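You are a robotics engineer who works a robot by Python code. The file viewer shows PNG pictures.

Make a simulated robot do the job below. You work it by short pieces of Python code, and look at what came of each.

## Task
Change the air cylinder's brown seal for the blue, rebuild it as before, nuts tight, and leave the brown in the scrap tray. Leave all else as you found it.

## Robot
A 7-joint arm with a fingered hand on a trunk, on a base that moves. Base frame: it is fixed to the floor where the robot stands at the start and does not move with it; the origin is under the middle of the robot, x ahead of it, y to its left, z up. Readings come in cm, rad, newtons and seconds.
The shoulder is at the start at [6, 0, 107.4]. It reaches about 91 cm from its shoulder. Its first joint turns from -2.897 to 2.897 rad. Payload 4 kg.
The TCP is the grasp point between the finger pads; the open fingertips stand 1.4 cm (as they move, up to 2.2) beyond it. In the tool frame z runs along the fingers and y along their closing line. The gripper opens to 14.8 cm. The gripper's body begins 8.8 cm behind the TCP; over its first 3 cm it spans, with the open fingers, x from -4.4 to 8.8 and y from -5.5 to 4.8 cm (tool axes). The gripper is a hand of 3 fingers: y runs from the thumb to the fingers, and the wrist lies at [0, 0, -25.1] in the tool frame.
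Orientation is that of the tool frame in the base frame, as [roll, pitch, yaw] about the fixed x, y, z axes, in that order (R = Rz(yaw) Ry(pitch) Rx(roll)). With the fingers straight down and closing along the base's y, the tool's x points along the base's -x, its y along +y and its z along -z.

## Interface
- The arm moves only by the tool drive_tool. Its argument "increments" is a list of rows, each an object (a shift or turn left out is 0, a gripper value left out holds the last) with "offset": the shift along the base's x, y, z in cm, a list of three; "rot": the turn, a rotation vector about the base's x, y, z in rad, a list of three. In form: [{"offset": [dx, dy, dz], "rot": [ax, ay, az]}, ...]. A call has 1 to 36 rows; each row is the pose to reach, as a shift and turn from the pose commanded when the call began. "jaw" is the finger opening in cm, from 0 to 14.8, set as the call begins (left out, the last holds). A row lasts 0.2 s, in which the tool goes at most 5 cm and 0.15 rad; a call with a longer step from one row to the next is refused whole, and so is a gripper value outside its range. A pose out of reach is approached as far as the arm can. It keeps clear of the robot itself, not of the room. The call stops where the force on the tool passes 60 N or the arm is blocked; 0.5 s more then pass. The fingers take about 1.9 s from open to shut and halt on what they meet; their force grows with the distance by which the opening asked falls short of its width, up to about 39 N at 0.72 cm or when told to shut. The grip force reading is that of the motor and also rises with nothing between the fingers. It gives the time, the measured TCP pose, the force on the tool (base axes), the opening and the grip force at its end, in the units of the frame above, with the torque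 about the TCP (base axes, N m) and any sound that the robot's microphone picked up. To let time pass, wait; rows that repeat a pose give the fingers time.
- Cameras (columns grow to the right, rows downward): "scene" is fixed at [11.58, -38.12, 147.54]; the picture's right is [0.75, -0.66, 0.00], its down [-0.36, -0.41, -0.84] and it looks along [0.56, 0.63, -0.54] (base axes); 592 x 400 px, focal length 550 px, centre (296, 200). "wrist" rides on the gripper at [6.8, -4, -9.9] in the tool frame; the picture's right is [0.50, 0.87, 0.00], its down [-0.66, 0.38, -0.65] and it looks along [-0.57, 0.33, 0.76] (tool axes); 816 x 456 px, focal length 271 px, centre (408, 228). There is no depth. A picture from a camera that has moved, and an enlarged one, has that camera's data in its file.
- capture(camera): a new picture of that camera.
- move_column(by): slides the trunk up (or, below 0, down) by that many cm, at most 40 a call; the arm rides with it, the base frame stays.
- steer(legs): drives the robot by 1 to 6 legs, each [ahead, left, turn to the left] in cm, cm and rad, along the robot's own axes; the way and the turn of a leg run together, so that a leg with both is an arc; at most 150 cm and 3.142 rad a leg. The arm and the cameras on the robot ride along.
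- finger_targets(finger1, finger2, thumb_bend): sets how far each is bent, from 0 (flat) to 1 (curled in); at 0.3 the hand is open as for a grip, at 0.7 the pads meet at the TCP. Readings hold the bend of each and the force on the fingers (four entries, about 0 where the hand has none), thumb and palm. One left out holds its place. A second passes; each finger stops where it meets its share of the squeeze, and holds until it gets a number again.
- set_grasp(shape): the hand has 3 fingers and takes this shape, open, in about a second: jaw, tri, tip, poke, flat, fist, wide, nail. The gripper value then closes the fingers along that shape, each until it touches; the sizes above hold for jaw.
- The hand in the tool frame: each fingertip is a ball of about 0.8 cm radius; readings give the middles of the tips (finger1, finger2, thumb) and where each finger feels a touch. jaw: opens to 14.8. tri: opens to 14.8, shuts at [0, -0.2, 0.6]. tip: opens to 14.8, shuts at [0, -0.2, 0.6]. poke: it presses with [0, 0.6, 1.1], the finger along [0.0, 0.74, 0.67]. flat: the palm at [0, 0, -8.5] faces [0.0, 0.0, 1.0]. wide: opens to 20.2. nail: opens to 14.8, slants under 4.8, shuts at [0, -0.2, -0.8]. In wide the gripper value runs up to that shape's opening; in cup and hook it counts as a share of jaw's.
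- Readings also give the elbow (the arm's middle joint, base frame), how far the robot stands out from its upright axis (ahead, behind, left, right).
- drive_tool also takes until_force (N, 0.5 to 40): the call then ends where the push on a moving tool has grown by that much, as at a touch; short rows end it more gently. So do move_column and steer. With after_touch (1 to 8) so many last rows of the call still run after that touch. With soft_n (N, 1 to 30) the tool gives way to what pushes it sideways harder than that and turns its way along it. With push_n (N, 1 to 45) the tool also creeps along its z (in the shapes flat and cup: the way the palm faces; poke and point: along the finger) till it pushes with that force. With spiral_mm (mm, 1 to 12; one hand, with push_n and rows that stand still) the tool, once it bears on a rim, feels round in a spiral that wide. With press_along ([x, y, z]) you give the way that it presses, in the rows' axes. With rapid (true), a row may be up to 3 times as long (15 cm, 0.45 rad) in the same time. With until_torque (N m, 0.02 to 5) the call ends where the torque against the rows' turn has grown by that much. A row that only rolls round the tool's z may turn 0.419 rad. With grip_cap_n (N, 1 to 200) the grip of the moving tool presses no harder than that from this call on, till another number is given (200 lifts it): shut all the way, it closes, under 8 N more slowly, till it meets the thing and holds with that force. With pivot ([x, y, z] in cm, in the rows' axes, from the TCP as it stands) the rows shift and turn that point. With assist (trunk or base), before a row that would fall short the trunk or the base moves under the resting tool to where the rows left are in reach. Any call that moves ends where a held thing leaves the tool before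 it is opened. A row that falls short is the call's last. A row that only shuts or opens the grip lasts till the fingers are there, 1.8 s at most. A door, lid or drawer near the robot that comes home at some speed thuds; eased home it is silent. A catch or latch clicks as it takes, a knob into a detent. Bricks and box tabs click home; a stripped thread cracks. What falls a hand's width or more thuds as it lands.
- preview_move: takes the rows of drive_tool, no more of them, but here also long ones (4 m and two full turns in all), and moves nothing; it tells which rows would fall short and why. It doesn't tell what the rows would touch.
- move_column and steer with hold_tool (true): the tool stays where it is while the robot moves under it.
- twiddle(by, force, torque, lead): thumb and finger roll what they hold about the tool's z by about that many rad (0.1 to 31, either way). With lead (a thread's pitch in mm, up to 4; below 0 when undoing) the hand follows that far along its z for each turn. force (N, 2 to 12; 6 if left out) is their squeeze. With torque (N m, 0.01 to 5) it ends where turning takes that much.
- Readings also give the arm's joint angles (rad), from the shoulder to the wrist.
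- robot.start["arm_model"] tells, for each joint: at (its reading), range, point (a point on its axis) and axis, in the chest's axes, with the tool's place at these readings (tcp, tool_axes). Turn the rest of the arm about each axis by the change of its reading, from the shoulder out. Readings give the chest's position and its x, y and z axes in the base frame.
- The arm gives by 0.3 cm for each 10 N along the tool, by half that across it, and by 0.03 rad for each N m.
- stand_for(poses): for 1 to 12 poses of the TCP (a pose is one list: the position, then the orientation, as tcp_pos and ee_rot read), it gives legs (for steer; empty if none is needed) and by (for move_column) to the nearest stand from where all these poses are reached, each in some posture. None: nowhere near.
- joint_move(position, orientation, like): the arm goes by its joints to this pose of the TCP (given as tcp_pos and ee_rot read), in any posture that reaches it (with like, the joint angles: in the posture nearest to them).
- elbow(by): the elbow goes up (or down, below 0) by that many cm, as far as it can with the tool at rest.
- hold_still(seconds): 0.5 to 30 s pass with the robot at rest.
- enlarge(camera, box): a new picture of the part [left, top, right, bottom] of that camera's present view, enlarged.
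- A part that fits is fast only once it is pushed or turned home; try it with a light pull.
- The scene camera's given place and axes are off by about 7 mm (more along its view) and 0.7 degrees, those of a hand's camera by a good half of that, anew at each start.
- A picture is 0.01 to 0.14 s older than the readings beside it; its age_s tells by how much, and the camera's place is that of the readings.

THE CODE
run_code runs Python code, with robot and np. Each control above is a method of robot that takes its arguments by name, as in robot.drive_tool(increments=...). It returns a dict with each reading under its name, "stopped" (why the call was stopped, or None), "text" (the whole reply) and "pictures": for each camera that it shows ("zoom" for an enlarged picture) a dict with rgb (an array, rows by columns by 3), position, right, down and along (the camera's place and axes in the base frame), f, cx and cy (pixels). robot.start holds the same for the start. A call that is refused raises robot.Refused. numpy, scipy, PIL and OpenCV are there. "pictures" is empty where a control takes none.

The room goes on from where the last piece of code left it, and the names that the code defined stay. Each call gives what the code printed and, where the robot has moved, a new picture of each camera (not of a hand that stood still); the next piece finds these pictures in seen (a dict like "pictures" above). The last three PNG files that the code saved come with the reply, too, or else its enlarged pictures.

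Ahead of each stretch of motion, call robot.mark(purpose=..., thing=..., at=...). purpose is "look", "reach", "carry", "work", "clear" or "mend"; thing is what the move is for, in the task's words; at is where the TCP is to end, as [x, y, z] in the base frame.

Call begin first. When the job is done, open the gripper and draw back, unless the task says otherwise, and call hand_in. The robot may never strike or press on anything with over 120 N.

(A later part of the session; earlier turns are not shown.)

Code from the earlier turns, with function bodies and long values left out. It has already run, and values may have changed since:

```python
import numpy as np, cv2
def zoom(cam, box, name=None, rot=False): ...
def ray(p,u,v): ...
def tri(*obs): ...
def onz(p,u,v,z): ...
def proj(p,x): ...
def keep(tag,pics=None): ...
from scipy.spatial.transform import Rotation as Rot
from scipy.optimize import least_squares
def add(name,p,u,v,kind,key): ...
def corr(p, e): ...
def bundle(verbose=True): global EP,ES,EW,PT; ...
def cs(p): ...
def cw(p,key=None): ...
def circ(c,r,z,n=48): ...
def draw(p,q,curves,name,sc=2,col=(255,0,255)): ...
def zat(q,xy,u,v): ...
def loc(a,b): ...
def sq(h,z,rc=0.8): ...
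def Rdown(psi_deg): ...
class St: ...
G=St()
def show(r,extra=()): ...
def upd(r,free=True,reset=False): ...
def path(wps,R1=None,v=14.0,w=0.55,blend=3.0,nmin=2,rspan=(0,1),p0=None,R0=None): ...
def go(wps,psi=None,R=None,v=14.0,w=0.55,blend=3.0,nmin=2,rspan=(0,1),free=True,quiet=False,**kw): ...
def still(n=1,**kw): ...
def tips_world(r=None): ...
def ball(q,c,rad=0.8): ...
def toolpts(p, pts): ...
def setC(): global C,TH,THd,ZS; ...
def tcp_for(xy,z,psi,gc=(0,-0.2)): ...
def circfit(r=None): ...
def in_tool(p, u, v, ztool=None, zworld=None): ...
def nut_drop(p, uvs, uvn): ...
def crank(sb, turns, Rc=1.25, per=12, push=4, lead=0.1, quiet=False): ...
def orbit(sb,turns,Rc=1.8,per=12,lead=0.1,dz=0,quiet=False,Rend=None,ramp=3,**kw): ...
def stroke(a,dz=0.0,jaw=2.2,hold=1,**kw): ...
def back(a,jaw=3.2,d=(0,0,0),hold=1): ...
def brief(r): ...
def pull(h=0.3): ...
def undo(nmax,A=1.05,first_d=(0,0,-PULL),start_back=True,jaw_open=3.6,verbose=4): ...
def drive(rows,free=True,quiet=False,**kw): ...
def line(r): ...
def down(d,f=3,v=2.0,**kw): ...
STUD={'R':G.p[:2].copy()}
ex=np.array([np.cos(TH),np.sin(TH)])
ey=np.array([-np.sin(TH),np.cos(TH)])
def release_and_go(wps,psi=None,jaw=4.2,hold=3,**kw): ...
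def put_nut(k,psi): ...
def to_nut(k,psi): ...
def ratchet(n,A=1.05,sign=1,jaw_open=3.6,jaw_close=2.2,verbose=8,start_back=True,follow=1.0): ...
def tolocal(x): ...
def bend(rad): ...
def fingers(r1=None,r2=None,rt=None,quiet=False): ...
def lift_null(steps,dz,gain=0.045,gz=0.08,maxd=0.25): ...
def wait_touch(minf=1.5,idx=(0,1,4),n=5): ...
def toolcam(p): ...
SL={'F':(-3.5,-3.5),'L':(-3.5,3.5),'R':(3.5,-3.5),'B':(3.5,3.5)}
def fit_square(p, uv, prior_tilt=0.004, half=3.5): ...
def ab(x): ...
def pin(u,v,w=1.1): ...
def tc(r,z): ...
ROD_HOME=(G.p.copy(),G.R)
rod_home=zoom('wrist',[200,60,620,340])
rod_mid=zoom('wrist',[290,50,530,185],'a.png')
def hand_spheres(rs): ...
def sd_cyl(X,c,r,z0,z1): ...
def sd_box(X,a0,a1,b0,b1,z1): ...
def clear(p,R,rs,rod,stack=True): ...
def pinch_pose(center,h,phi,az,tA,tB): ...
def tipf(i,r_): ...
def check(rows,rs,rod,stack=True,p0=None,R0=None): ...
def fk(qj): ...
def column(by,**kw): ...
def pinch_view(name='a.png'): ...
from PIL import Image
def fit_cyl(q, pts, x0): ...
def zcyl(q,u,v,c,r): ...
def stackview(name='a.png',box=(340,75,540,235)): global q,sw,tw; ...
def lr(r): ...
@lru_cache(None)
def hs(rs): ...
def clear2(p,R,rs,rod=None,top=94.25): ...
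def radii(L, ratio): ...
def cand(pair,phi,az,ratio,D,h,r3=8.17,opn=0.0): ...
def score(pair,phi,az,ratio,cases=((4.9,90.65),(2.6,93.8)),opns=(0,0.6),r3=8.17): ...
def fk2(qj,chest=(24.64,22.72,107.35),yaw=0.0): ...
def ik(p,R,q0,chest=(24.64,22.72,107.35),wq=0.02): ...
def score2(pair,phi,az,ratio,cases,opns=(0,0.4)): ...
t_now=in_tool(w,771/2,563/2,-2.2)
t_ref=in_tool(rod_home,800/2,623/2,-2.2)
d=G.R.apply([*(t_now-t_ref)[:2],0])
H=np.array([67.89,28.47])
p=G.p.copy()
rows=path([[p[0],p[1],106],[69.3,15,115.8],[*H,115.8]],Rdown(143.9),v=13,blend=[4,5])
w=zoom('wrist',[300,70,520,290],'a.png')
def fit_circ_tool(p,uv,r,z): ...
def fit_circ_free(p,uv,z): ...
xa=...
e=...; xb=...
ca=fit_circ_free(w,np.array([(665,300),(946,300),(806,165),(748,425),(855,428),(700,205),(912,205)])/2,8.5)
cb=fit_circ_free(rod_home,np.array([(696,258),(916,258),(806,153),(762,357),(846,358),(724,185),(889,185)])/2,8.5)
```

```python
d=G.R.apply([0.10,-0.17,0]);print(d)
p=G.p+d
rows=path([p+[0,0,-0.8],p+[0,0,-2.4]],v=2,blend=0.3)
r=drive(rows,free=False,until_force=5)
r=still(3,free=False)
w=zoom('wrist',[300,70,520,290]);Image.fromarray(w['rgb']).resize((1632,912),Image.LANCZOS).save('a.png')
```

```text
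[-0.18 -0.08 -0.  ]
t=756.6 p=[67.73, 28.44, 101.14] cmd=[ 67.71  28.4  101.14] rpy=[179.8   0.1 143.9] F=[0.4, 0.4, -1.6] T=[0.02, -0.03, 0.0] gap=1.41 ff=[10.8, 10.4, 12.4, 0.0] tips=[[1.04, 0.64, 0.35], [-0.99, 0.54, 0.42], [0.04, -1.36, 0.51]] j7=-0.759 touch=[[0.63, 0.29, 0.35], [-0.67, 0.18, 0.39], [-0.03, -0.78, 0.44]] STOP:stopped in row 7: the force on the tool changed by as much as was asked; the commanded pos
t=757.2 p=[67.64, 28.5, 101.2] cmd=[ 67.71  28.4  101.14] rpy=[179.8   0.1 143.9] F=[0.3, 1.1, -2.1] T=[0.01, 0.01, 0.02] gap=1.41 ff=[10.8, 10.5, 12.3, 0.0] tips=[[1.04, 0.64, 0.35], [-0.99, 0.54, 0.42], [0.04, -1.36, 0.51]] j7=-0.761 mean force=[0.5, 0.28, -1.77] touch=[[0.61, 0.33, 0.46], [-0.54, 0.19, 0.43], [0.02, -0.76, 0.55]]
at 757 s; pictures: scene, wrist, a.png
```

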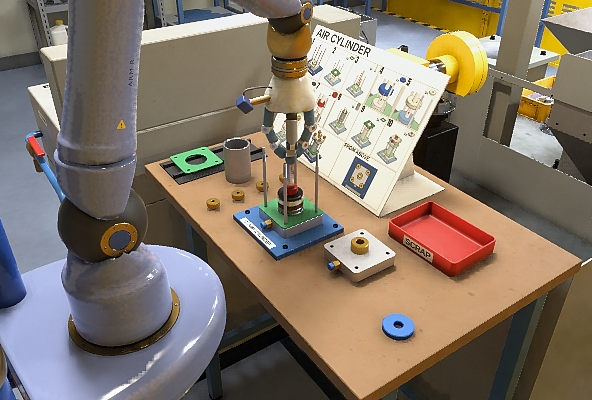

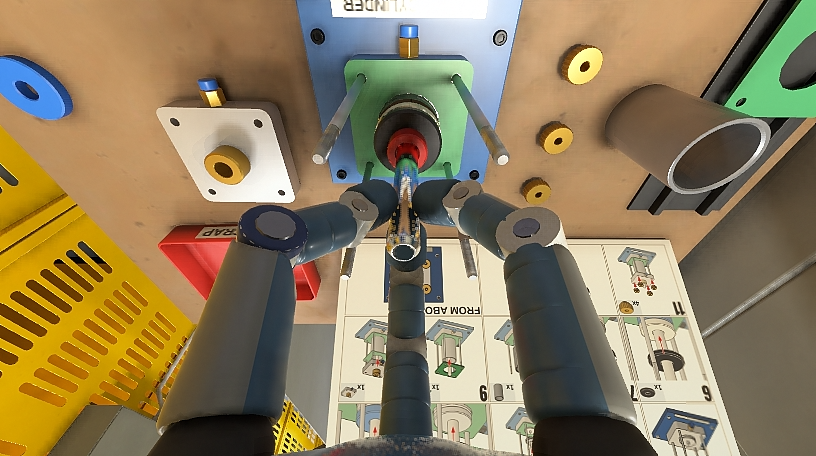

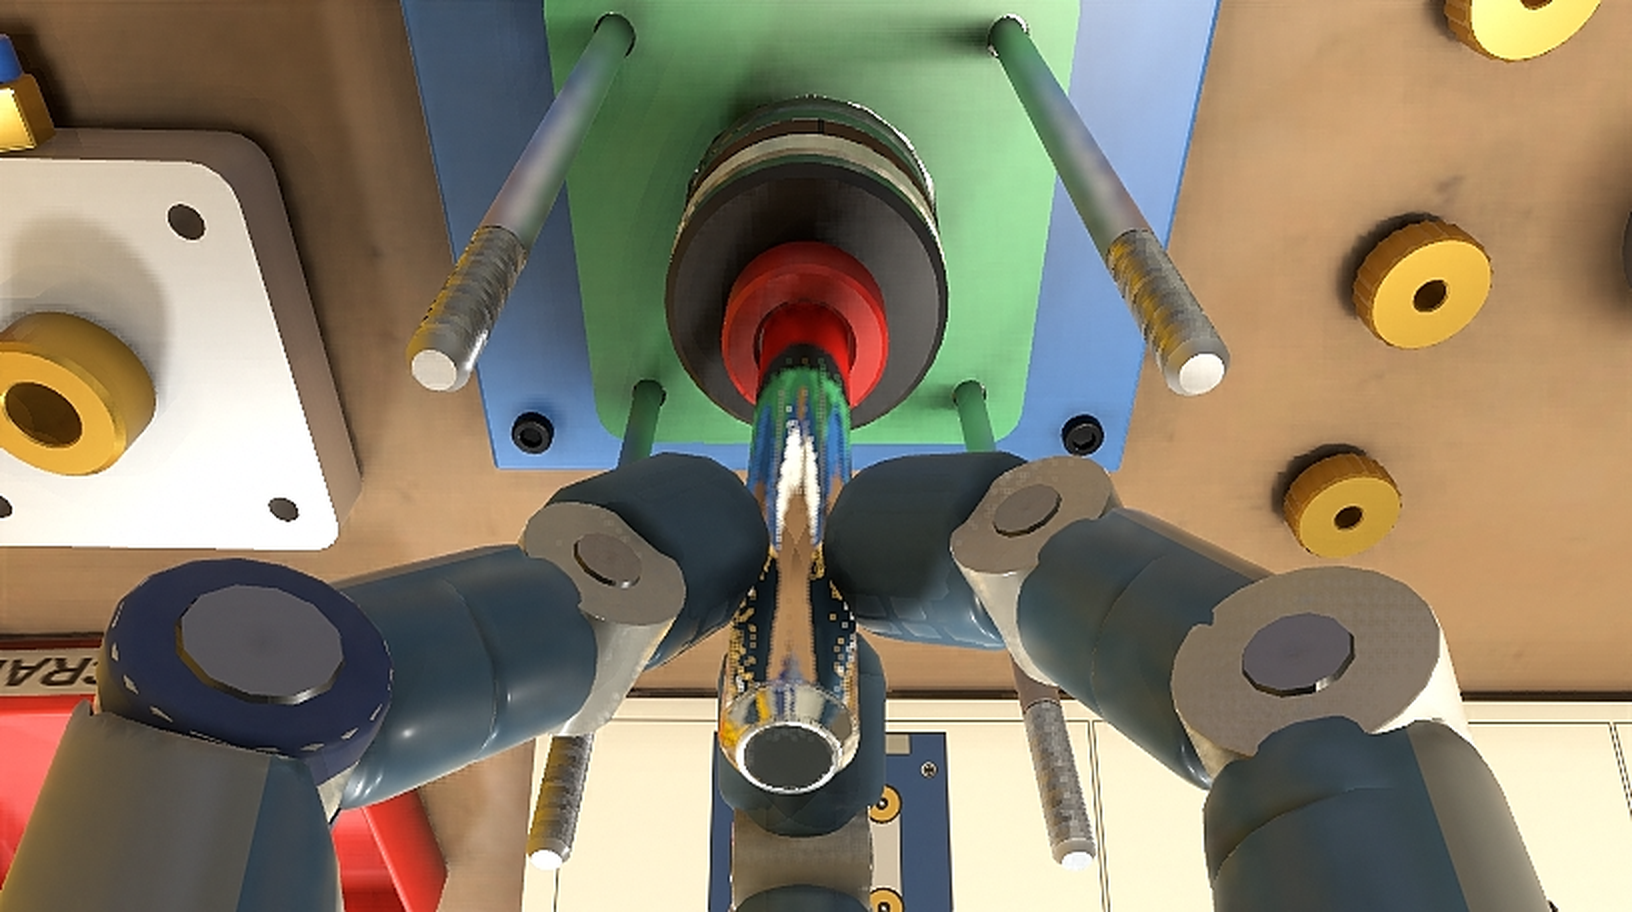

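```python
robot.mark(purpose='work',thing='piston rod',at=[*G.p[:2],101.0])
z0=G.p[2]
def step(dz,n=2,hold=3,**kw):
    rows=[dict(offset=[0,0,dz*(i+1)/n]) for i in range(n)]+[dict(offset=[0,0,dz])]*hold
    r=drive(rows,free=False,quiet=True,**kw);print(f"cmd z={G.p[2]:.2f} z={r['tcp_pos'][2]} F={r.get('mean force',r['ft_force'])} ff={[r['finger forces'][i] for i in (0,1,4)]} {r['stopped'] or ''}",[l for l in r['text'].split('\n') if 'sound' in l or 'heard' in l]);return r
r=step(-0.45)
r=step(0.5)
r=step(0.12)
r=step(0.12)
```

```text
cmd z=100.69 z=101.18 F=[1.78, 1.39, 7.18] ff=[12.0, 12.3, 12.9]  []
cmd z=101.19 z=101.33 F=[0.15, 0.15, -4.16] ff=[10.6, 10.3, 12.4]  []
cmd z=101.31 z=101.28 F=[0.31, 0.29, -4.26] ff=[10.7, 10.4, 12.2]  []
cmd z=101.43 z=101.32 F=[0.15, 0.21, -4.4] ff=[10.7, 10.3, 12.3]  []
at 762 s; pictures: scene, wrist
```

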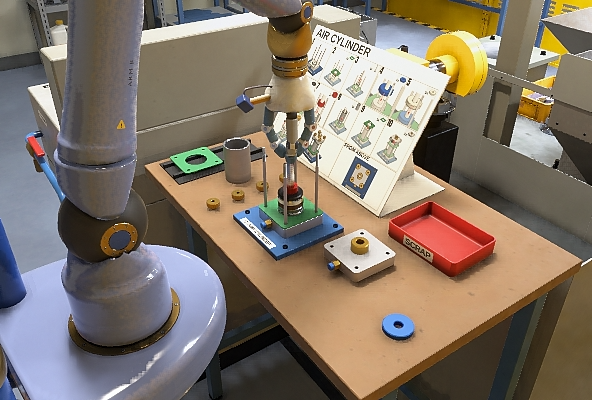

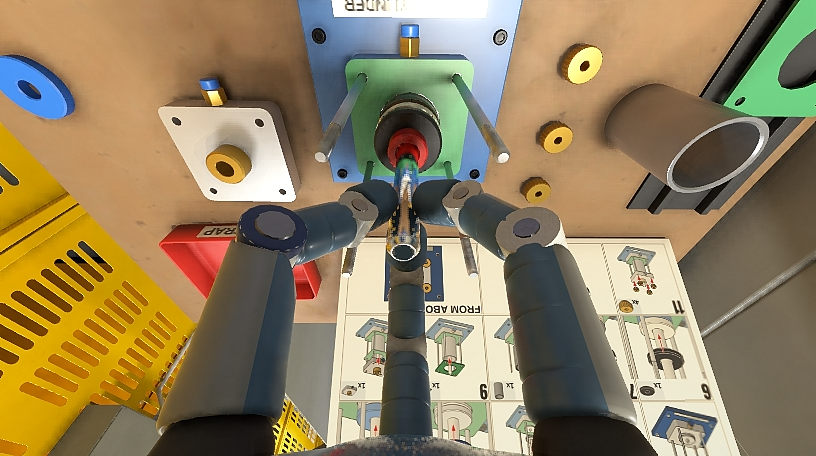

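```python
r=step(-0.47)
robot.mark(purpose='clear',thing='piston rod',at=[*G.p[:2],106])
r=still(2,jaw=3.4,free=False)
r=still(2)
w=zoom('wrist',[290,50,530,330]);print(w['f'],w['cx'],w['cy'])
Image.fromarray(w['rgb']).resize((1632,912),Image.LANCZOS).save('a.png')
s=zoom('scene',[255,140,335,235]);Image.fromarray(s['rgb']).resize((1184,800),Image.LANCZOS).save('b.png')
```

```text
cmd z=100.96 z=101.26 F=[1.18, 0.83, 4.24] ff=[11.8, 12.1, 12.6]  []
t=765.0 p=[67.65, 28.39, 101.29] cmd=[ 67.71  28.4  100.96] rpy=[179.8  -0.1 143.8] F=[-0.4, -0.1, -0.9] T=[-0.02, -0.05, -0.02] gap=3.45 ff=[0.0, 0.0, 0.0, 0.1] tips=[[2.13, 1.24, 0.64], [-2.28, 1.26, 0.61], [0.06, -2.5, 0.61]] j7=-0.759 mean force=[0.34, 0.47, -0.08]
t=765.4 p=[67.65, 28.39, 101.29] cmd=[ 67.69  28.4  101.07] rpy=[179.8  -0.1 143.8] F=[0.1, -0.1, -0.6] T=[0.03, 0.0, 0.0] gap=3.45 ff=[0.0, 0.0, 0.1, 0.0] tips=[[2.13, 1.24, 0.64], [-2.28, 1.26, 0.61], [0.06, -2.5, 0.61]] j7=-0.759 mean force=[-0.1, 0.01, 0.3]
441.8 404.7 289.9
at 765 s; pictures: scene, wrist, a.png, b.png
```

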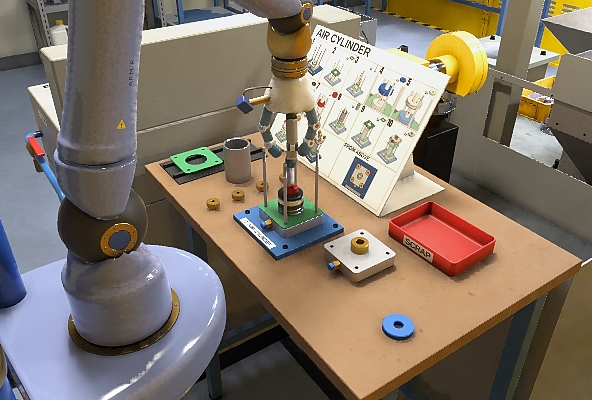

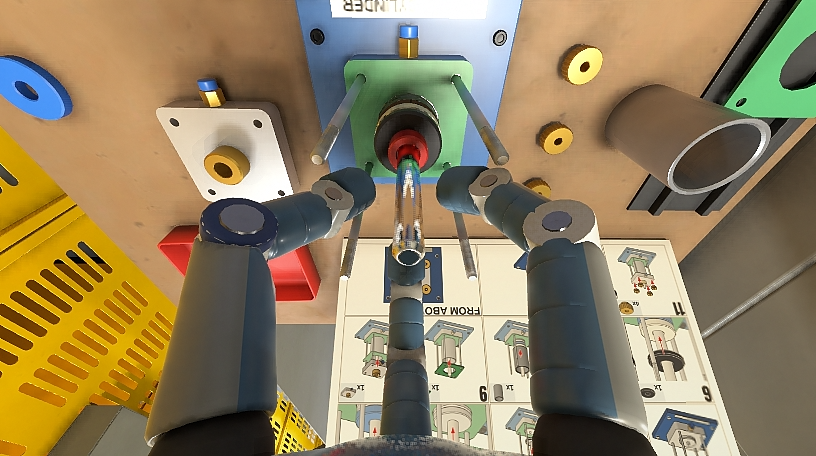

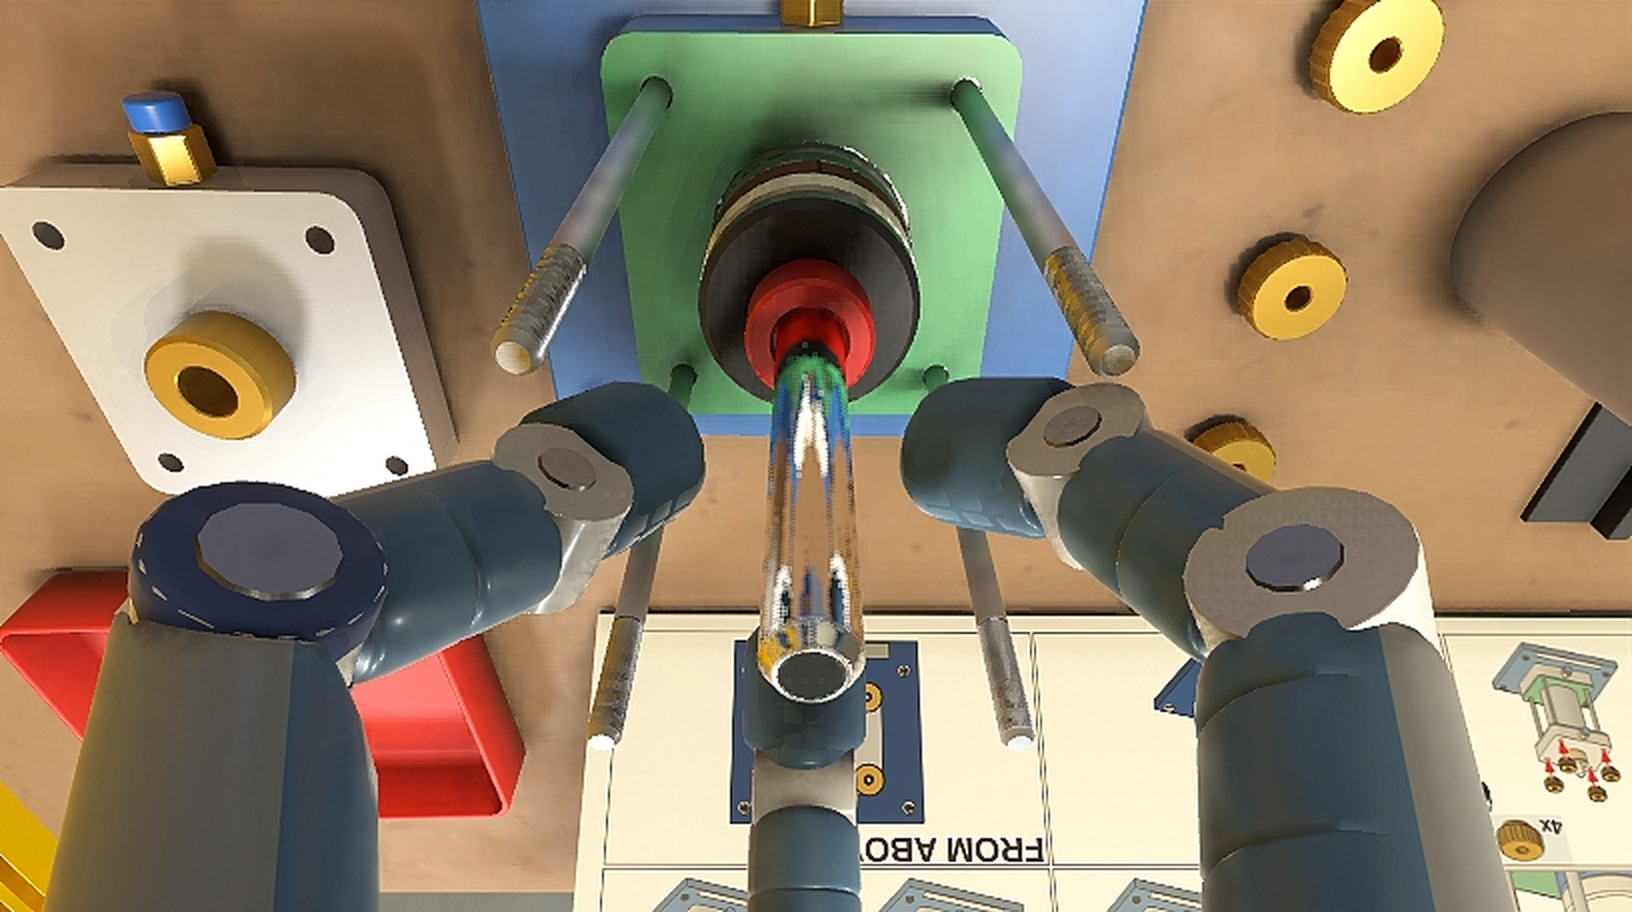

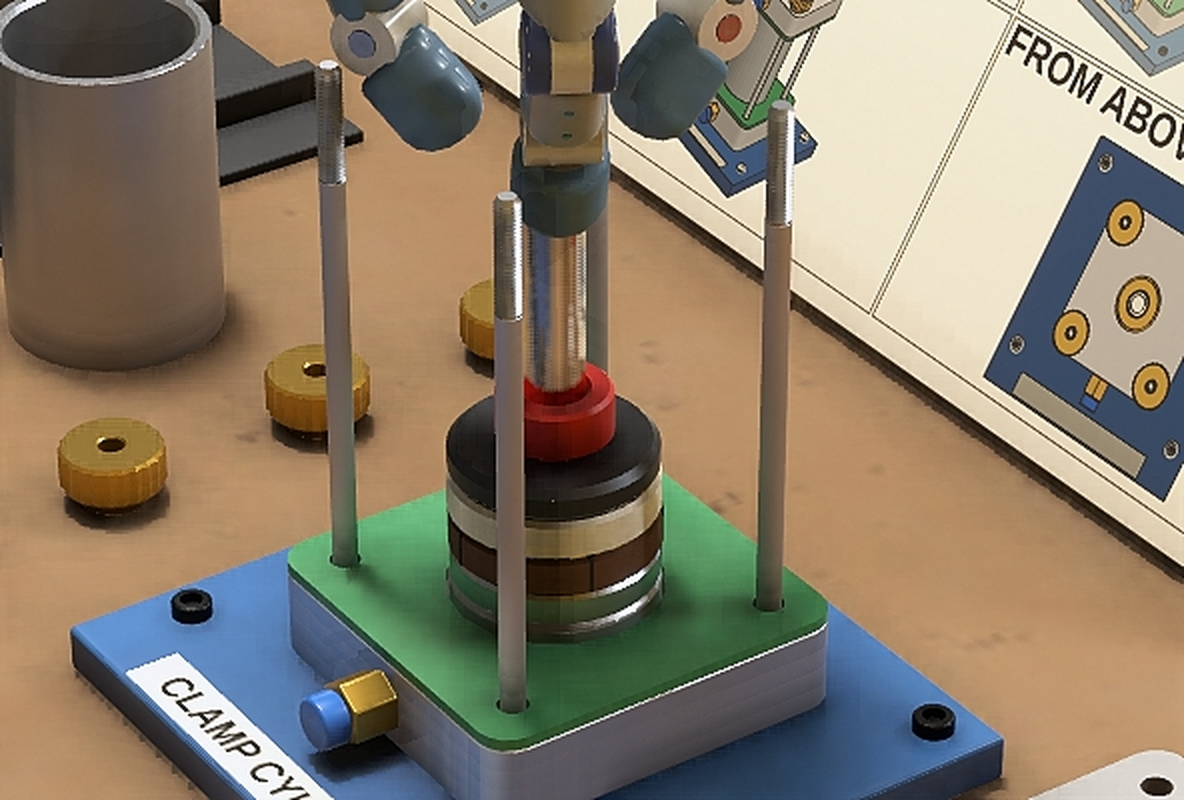

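```python
xa,e=fit_square(w,{'F':np.array([513,356])/2,'L':np.array([1120,358])/2,'B':np.array([1018,742])/2,'R':np.array([602,742])/2});print(xa,e)
print('centre by cmd',G.p+G.R.apply(xa[:3]),'by reading',np.array(G.last['tcp_pos'])+G.R.apply(xa[:3]))
res=[]
for phi in (60,62,64,66,68):
    for az in np.arange(-57,-45,1.5):
        for ratio in (1/2.6,1/2.2,1/1.9,1.9,2.2,2.6):
            m,w_=score((2,1),phi,az,ratio,cases=((4.9,91.65),),opns=(0,0.35));res.append((m,phi,float(az),round(ratio,2),w_))
res.sort(key=lambda x:-x[0])
for x in res[:8]: print(x)
for ratio in (2.2,1/2.2):
    p,R,rs=cand((2,1),65,-51.4,ratio,4.9,91.65,opn=0.35);print(ratio,p,R.as_euler('xyz',degrees=True),rs,np.degrees((R*G.R.inv()).magnitude()));print(clear2(p,R,rs))
    print('cam',p+R.apply([6.8,-4,-9.9]))
    rows=path([G.p+[0,0,6.5],p+[0,0,14.5]],R,v=8,w=0.55,rspan=(0.45,1))
    print(len(rows),robot.preview_move(increments=rows+[dict(offset=[float(x) for x in p-G.p],rot=rows[-1]['rot'])])['text'][:400])
print(G.last['joint angles'],G.last['chest position'])
```

```text
[-0.04  0.16 -0.49  2.63  0.   -0.  ] 0.9045957550371213
centre by cmd [ 67.81  28.5  101.56] by reading [ 67.78  28.5  101.78]
(0.27, 62, -55.5, 0.45, ('ties', 'f2l2', 4.9, 0.35))
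(0.26, 64, -55.5, 0.45, ('ties', 'f2l2', 4.9, 0.35))
(0.26, 64, -54.0, 2.2, ('ties', 'f1l2', 4.9, 0.35))
(0.26, 66, -54.0, 2.2, ('ties', 'f1l2', 4.9, 0.35))
(0.25, 64, -54.0, 1.9, ('ties', 'f1l2', 4.9, 0.35))
(0.25, 66, -55.5, 0.45, ('ties', 'f2l2', 4.9, 0.35))
(0.25, 68, -55.5, 0.45, ('ties', 'f2l2', 4.9, 0.35))
(0.25, 68, -55.5, 2.2, ('ties', 'f2l2', 4.9, 0.35))
2.2 [66.78 27.52 93.17] [146.78 -59.66 -14.2 ] [8.17, np.float64(2.430769566782865), np.float64(4.927693046922302)] 177.86514736985492
{'rod': (1.07, 'f0l1'), 'table': (4.87, 'f1l1'), 'cap': (9.2, 'f1l2'), 'boss': (13.34, 'f1l2'), 'tray': (18.32, 'f0l2'), 'block': (1.07, 'f1l1'), 'port': (1.71, 'f1l1'), 'plate': (3.52, 'f1l1'), 'tube': (10.62, 'f2l0'), 'nuts': (7.91, 'f2l0'), 'ties': (0.13, 'f1l2'), 'sheet': (11.87, 'f2l2')}
cam [ 67.17  36.47 102.12]
Traceback (most recent call last):
  File "code130", line 14, in <module>
    print(len(rows),robot.preview_move(increments=rows+[dict(offset=[float(x) for x in p-G.p],rot=rows[-1]['rot'])])['text'][:400])
                    ~~~~~~~~~~~~~~~~~~^^^^^^^^^^^^^^^^^^^^^^^^^^^^^^^^^^^^^^^^^^^^^^^^^^^^^^^^^^^^^^^^^^^^^^^^^^^^^^
Refused: the rows must be a list of 1 to 36 entries
at 765 s; pictures: none, as the robot has not moved
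```

```python
CC=np.array([67.82,28.47])
STUD0=dict(STUD)
STUD_M={k:CC+3.5*(SL[k][0]*ex+SL[k][1]*ey)/3.5*(3.5/abs(SL[k][0])) if False else CC+np.sign(SL[k][0])*3.5*ex+np.sign(SL[k][1])*3.5*ey for k in STUD}
print(SL,STUD_M)
STUD=STUD_M
res=[]
for phi in (60,62,64,66):
    for az in np.arange(-57,-45,1.0):
        for ratio in (1.8,2.0,2.2,2.5):
            m,w_=score((2,1),phi,az,ratio,cases=((4.9,91.65),),opns=(0,0.35));res.append((m,phi,float(az),round(ratio,2),w_))
res.sort(key=lambda x:-x[0])
for x in res[:6]: print(x)
_,PHI,AZ,RATIO,_=res[0]
pC,RC,rsC=cand((2,1),PHI,AZ,RATIO,4.9,91.65,opn=0.35);print(pC,rsC,clear2(pC,RC,rsC))
q0=np.array(G.last['joint angles']);ch=G.last['chest position'];print(q0,ch)
q1,e=ik(pC+[0,0,14.5],RC,np.array([-0.6,0.4,0.2,2.2,-1.3,1.3,-2.1]),ch);print(q1.round(2),e)
q2,e=ik(pC,RC,q1,ch);print(q2.round(2),e)
rv=(RC*G.R.inv()).as_rotvec();print(rv,np.degrees(np.linalg.norm(rv)))
for t in (0.25,0.5,0.75):
    Rt=fk2(q0+(q1-q0)*t,ch)[1];print(t,(Rt*G.R.inv()).as_rotvec())
```

```text
{'F': (-3.5, -3.5), 'L': (-3.5, 3.5), 'R': (3.5, -3.5), 'B': (3.5, 3.5)} {'R': array([70.89, 24.59]), 'B': array([71.7 , 31.54]), 'L': array([64.75, 32.35]), 'F': array([63.94, 25.4 ])}
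(0.36, 64, -51.0, 2.2, ('ties', 'f1l2', 4.9, 0.35))
(0.35, 64, -51.0, 2.0, ('ties', 'f1l2', 4.9, 0.35))
(0.35, 66, -51.0, 2.2, ('ties', 'f1l2', 4.9, 0.35))
(0.34, 66, -51.0, 2.0, ('ties', 'f1l2', 4.9, 0.35))
(0.33, 64, -52.0, 2.2, ('ties', 'f2l2', 4.9, 0.35))
(0.33, 64, -51.0, 1.8, ('ties', 'f1l2', 4.9, 0.35))
[66.77 27.53 93.17] [8.17, np.float64(2.430769566782865), np.float64(4.927693046922302)] {'rod': (1.07, 'f0l1'), 'table': (4.91, 'f1l1'), 'cap': (9.22, 'f1l2'), 'boss': (13.36, 'f1l2'), 'tray': (18.17, 'f0l2'), 'block': (1.12, 'f1l1'), 'port': (1.76, 'f1l1'), 'plate': (3.56, 'f1l1'), 'tube': (10.63, 'f2l0'), 'nuts': (7.99, 'f2l0'), 'ties': (0.36, 'f1l2'), 'sheet': (11.92, 'f2l2')}
[ 0.05  0.12  0.22  1.97 -0.03  1.04 -0.76] [24.58, 22.76, 106.19]
[-0.59  0.08  0.21  2.3  -1.18  1.34 -2.66] 2.258237629287307e-05
[-0.63  0.49  0.18  2.38 -1.37  1.24 -2.16] 2.5175438816820803e-05
[ 1.   -1.3  -2.63] 177.51471046722853
0.25 [-0.26  0.14  0.78]
0.5 [-0.51  0.38  1.52]
0.75 [-0.76  0.75  2.19]
at 765 s; pictures: none, as the robot has not moved
```

```python
def rows_from(poses,p0=None,R0=None):
    p0=G.p if p0 is None else p0;R0=G.R if R0 is None else R0
    return [dict(offset=[float(x) for x in p-p0],rot=[float(x) for x in (R*R0.inv()).as_rotvec()]) for p,R in poses]
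def ease(n): t=np.arange(1,n+1)/n;return 0.5*t+0.5*(3*t**2-2*t**3)
Ra,Rb=fk2(q0,ch)[1],fk2(q1,ch)[1]
ea=(G.R*Ra.inv()).as_rotvec();eb=(RC*Rb.inv()).as_rotvec()
def Rj(t): return Rot.from_rotvec(ea*(1-t)+eb*t)*fk2(q0+(q1-q0)*t,ch)[1]
pa=G.p.copy();pb=np.array([pa[0],pa[1],107.0]);pc=pC+[0,0,14.5]
P1=[(pa+(pb-pa)*u,Rj(0.2*u)) for u in ease(7)]
P2=[(pb+(pc-pb)*u,Rj(0.2+0.8*u)) for u in ease(24)]
def worst(P,rs):
    m={}
    for p,R in P:
        for k,v in clear2(p,R,rs).items():
            if k not in m or v[0]<m[k][0]: m[k]=v
    return {k:v for k,v in m.items() if v[0]<3}
print(worst(P1,(2.5,2.5,2.5)),worst(P2,rsC))
print(robot.preview_move(increments=rows_from(P1+P2[::2]+P2[-1:]))['text'][:200])
print(max((b[1]*a[1].inv()).magnitude() for a,b in zip(P1+P2,(P1+P2)[1:])))
robot.mark(purpose='reach',thing='cream ring',at=list(pC))
r=drive(rows_from(P1))
r=fingers(8.17,rsC[1],rsC[2])
r=drive(rows_from(P2))
r=still(2)
print(r['joint angles'],r['chest position'])
```

```text
{'rod': (0.84, 'f1l2'), 'ties': (0.29, 'f0l2')} {'rod': (1.13, 'f1l2'), 'ties': (2.76, 'f1l1')}
every row is in reach
fingertips at the last pose, as now bent (base frame): [[67.4, 26.0, 109.5], [65.2, 26.5, 105.8], [68.8, 28.9, 106.7]]
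0.13475073021304787
t=767.1 p=[67.85, 28.36, 107.01] cmd=[ 67.73  28.39 107.  ] rpy=[-167.1   -1.5  179.3] F=[-0.4, -0.8, 0.4] T=[0.02, 0.02, -0.01] gap=3.45 ff=[0.1, 0.0, 0.1, 0.0] tips=[[2.13, 1.24, 0.64], [-2.28, 1.26, 0.61], [0.06, -2.5, 0.61]] j7=-1.169
t=768.4 p=[67.87, 28.38, 106.97] cmd=[ 67.73  28.39 107.  ] rpy=[-167.    -1.5  179.2] F=[0.8, 0.0, -0.3] T=[0.0, 0.04, -0.02] gap=8.04 ff=[0.1, 0.0, 0.0, 0.0] tips=[[5.07, 2.93, 0.95], [-2.06, 1.22, 0.63], [-0.05, -5.07, 0.57]] j7=-1.166 mean force=[-0.01, 0.29, 0.04] 0.0 [0.42, 0.61, 0.47]
t=773.5 p=[66.71, 27.54, 107.66] cmd=[ 66.76  27.53 107.67] rpy=[148.2 -59.1 -15.1] F=[-0.5, 0.0, 0.2] T=[0.0, 0.01, 0.02] gap=10.07 ff=[0.0, 0.0, 0.1, 0.0] tips=[[7.08, 4.07, 0.6], [-2.06, 1.22, 0.63], [-0.05, -5.07, 0.57]] j7=-2.639
t=774.0 p=[66.72, 27.57, 107.64] cmd=[ 66.75  27.54 107.66] rpy=[148.2 -59.1 -15.1] F=[0.1, 0.3, 0.0] T=[0.01, 0.02, 0.01] gap=10.07 ff=[0.0, 0.0, 0.0, 0.0] tips=[[7.08, 4.07, 0.6], [-2.06, 1.22, 0.63], [-0.05, -5.07, 0.57]] j7=-2.637 mean force=[-0.31, -0.09, 0.24]
[-0.26, 0.101, 0.564, 2.299, -1.201, 1.37, -2.637] [24.58, 22.77, 106.19]
at 774 s; pictures: scene, wrist
```

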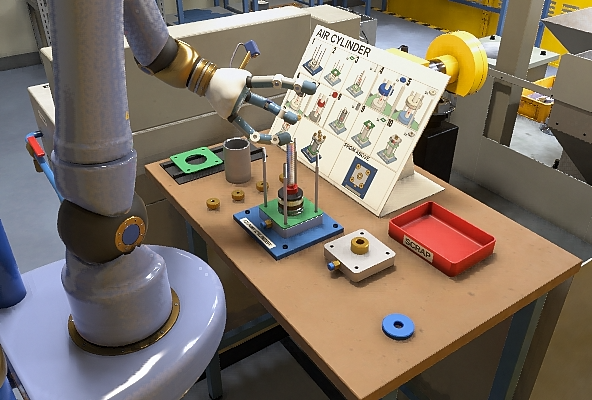

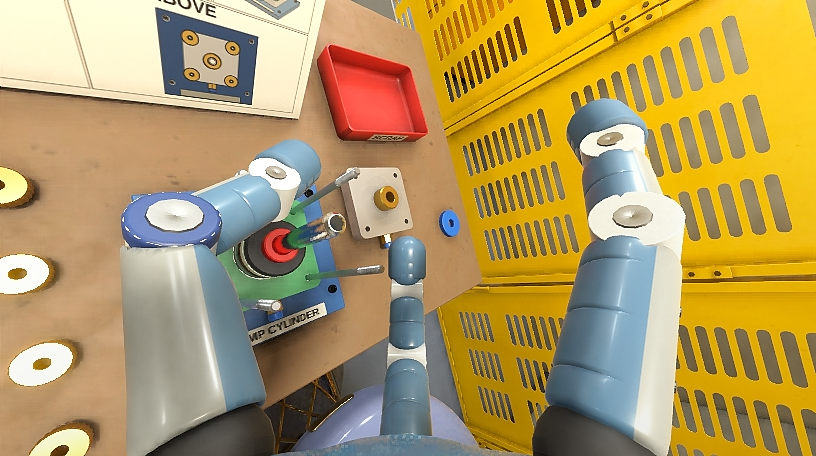

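```python
def cmdcam(p):
    # corrected wrist camera placed by the tracked command instead of the noisy reading
    t=toolcam(p);q=dict(t);q['position']=G.p+G.R.apply(t['position'])
    for k in ('right','down','along'): q[k]=G.R.apply(t[k])
    return q
def model_curves():
    cur=[circ(CC,0.48,103.5),circ(CC,1.3,94.1),circ(CC,2.4,92.8),circ(CC,2.45,91.25)]
    for k in STUD: cur+=[circ(STUD[k],0.22,101.72),circ(STUD[k],0.38,89.05)]
    return cur
w=zoom('wrist',[215,150,415,330]);q=cmdcam(w)
draw(w,q,model_curves(),'a.png',2)
print([ (k,(proj(q,[*STUD[k],101.72])*2).round()) for k in STUD],(proj(q,[*CC,103.5])*2).round())
```

```text
[('R', array([1042.,   99.])), ('B', array([473., 114.])), ('L', array([636., 781.])), ('F', array([1165.,  596.]))] [941. 361.]
at 774 s; pictures: a.png
```

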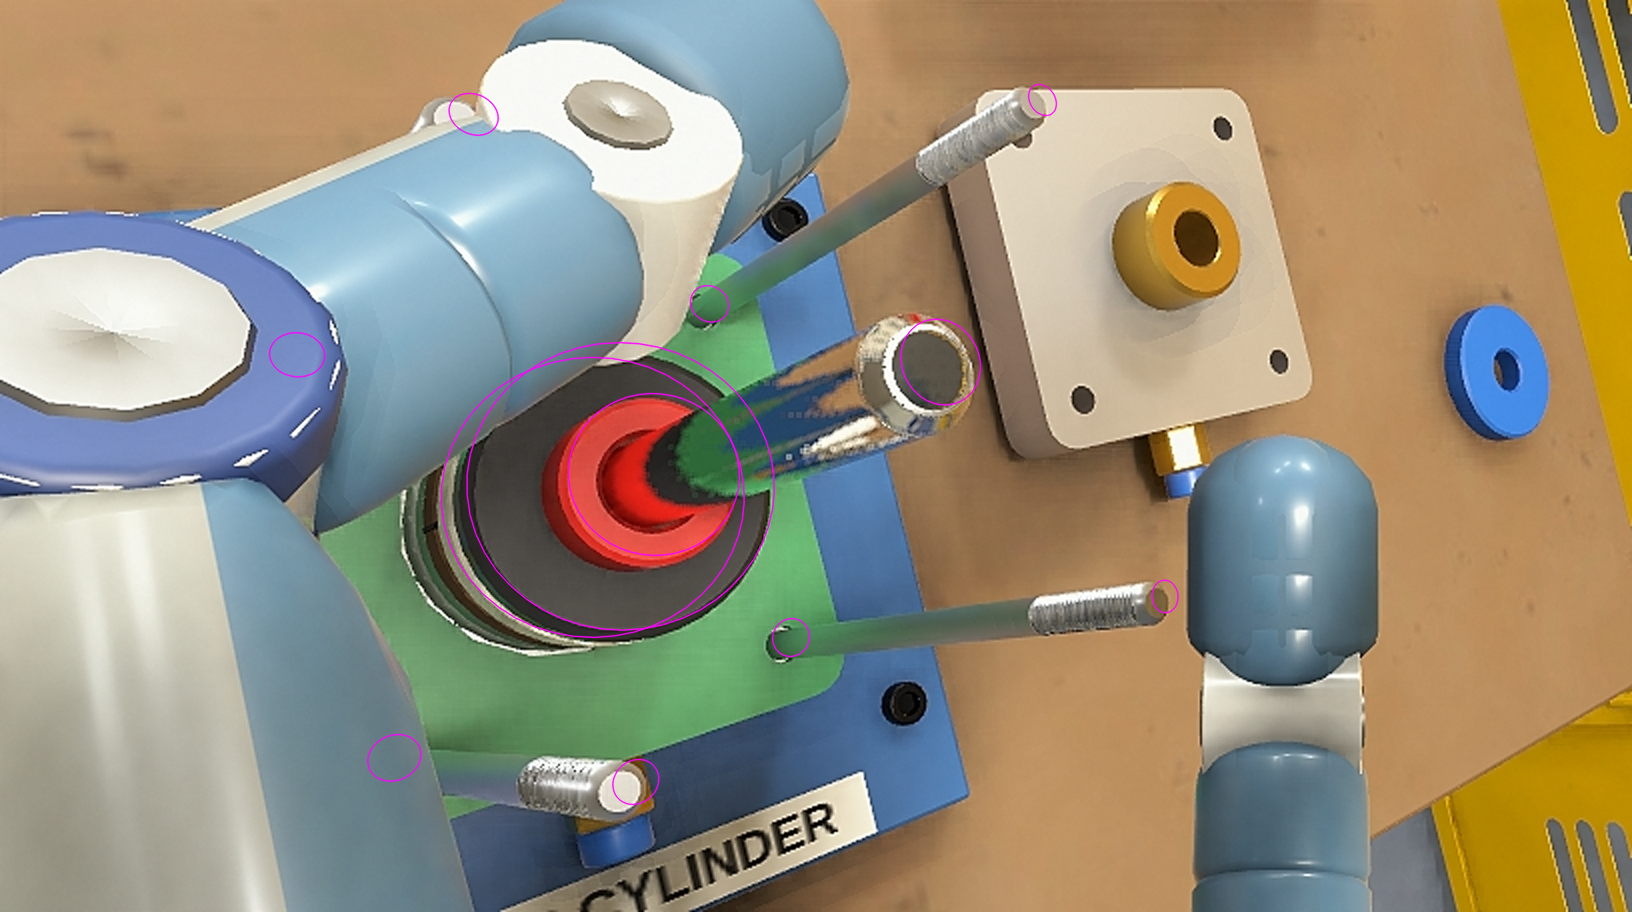

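```python
def fit_shift(q,obs,sc=2):
    f=lambda d:np.concatenate([proj(q,np.array(X)+d)-np.array(uv)/sc for X,uv in obs])
    s=least_squares(f,np.zeros(3));return s.x,np.abs(s.fun).max()
obs=[([*STUD['R'],101.72],(1034,102)),([*STUD['B'],101.72],(453,118)),([*STUD['L'],101.72],(621,790)),([*STUD['F'],101.72],(1156,599)),([*CC,103.5],(930,367)),([*STUD['R'],89.05],(704,310)),([*STUD['F'],89.05],(785,644))]
dS,e=fit_shift(q,obs);print(dS,e)
tgt=pC+[dS[0],dS[1],0]
r=go([tgt+[0,0,13.5],tgt+[0,0,3.2]],v=2.5,blend=0.5,until_force=3.5)
r=still(2)
w=zoom('wrist',[215,150,475,330]);q=cmdcam(w)
draw(w,q,[c_+dS for c_ in model_curves()],'a.png',2)
s=zoom('scene',[250,140,340,225]);Image.fromarray(s['rgb']).resize((1184,800),Image.LANCZOS).save('b.png')
```

```text
[-0.02  0.17  0.02] 1.939304962777868
t=779.6 p=[66.59, 27.68, 96.4] cmd=[66.72 27.69 96.37] rpy=[148.3 -59.2 -15.4] F=[-0.4, -1.1, -0.4] T=[0.03, 0.02, 0.05] gap=10.07 ff=[0.0, 0.1, 0.0, 0.1] tips=[[7.08, 4.07, 0.6], [-2.06, 1.22, 0.63], [-0.05, -5.07, 0.57]] j7=-2.229
t=780.1 p=[66.59, 27.69, 96.37] cmd=[66.7  27.69 96.37] rpy=[148.4 -59.2 -15.1] F=[-0.1, 0.1, -0.1] T=[0.01, 0.01, -0.01] gap=10.07 ff=[0.0, 0.1, 0.0, 0.0] tips=[[7.08, 4.07, 0.6], [-2.06, 1.22, 0.63], [-0.05, -5.07, 0.57]] j7=-2.229 mean force=[0.06, -0.07, 0.05]
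at 780 s; pictures: scene, wrist, a.png, b.png
```

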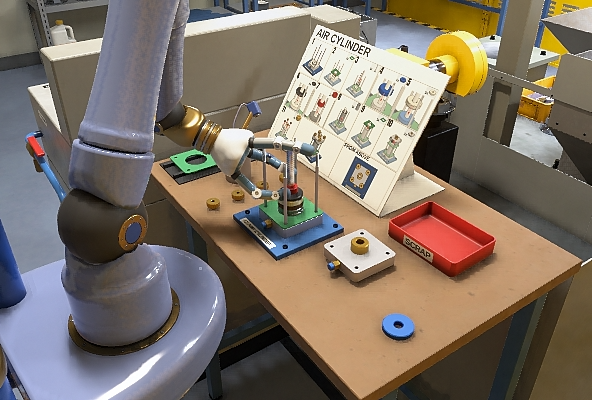

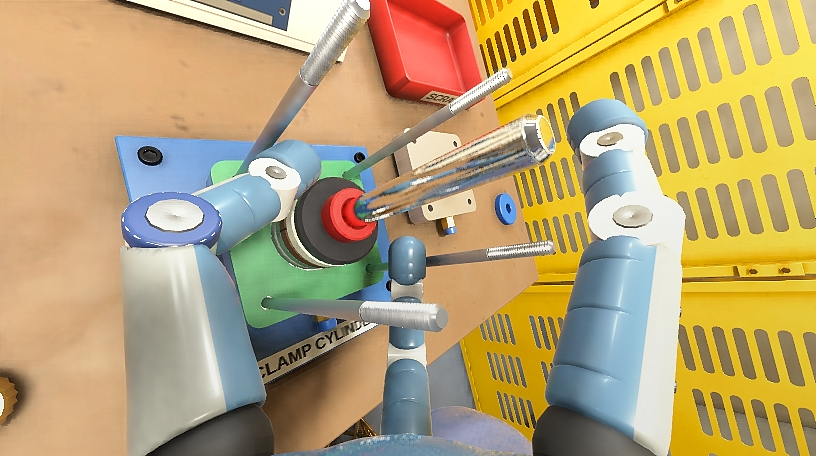

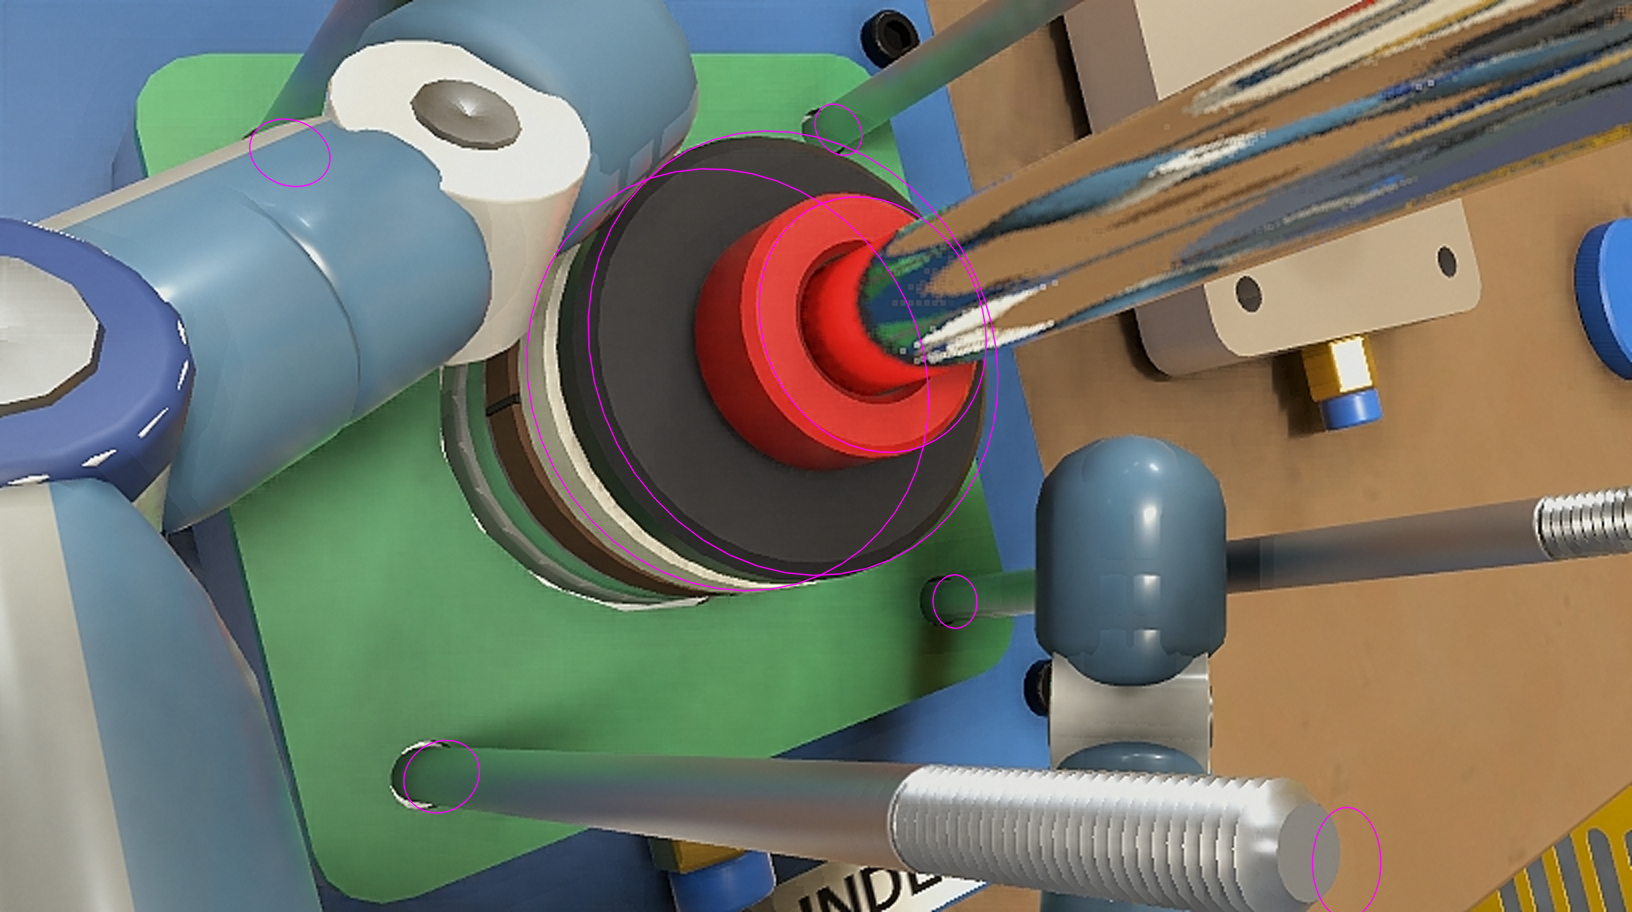

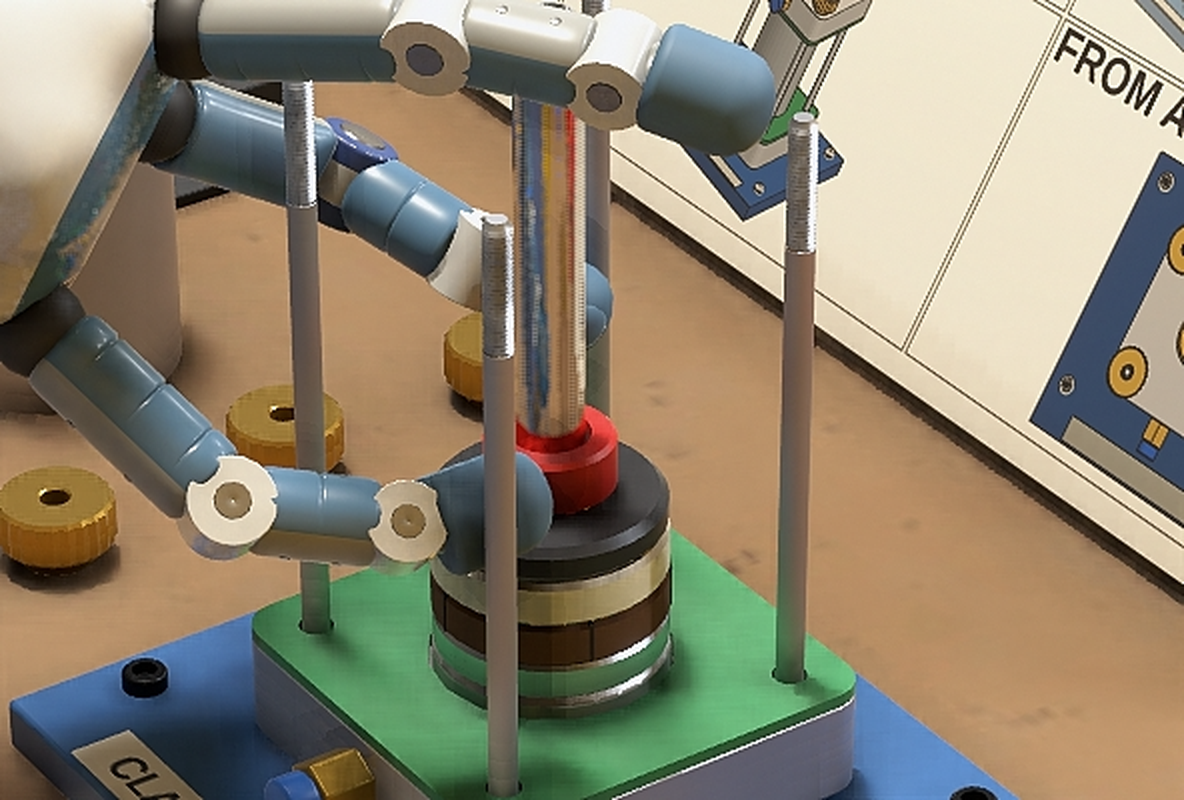

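```python
w2=zoom('wrist',[480,50,580,270]);q2=cmdcam(w2)
draw(w2,q2,[c_+dS for c_ in model_curves()],'a.png',2)
obs=[([*STUD['L'],101.72],(1308,851)),([*STUD['L'],89.05],(428,776)),([*STUD['F'],89.05],(943,601)),([*STUD['R'],89.05],(828,130))]
d2,e=fit_shift(q,obs);print(d2,e)
cc=CC+d2[:2]
for n,uv,r_ in (('black cyl',(576,350),2.4),('black bot',(559,355),2.4),('cream cyl',(546,365),2.45),('cream bot',(519,375),2.45),('brown bot',(487,385),2.45),('piston bot',(455,395),2.45),('red cyl',(742,320),1.3),('red bot',(697,335),1.3)):
    print(n,zcyl(q,uv[0]/2,uv[1]/2,cc,r_))
T=np.array(G.last['fingertips']);print([G.p+G.R.apply(t)-[*cc,0] for t in T])
```

```text
[ 0.05  0.24 -0.12] 1.5793913505433466
black cyl 92.72
black bot 92.28
cream cyl 92.06
cream bot 91.29
brown bot 90.29
piston bot 89.17
red cyl 93.94
red bot 92.98
[array([  0.03,  -5.24, 103.29]), array([-2.63, -2.04, 94.67]), array([ 2.46,  2.16, 94.7 ])]
at 780 s; pictures: a.png
```

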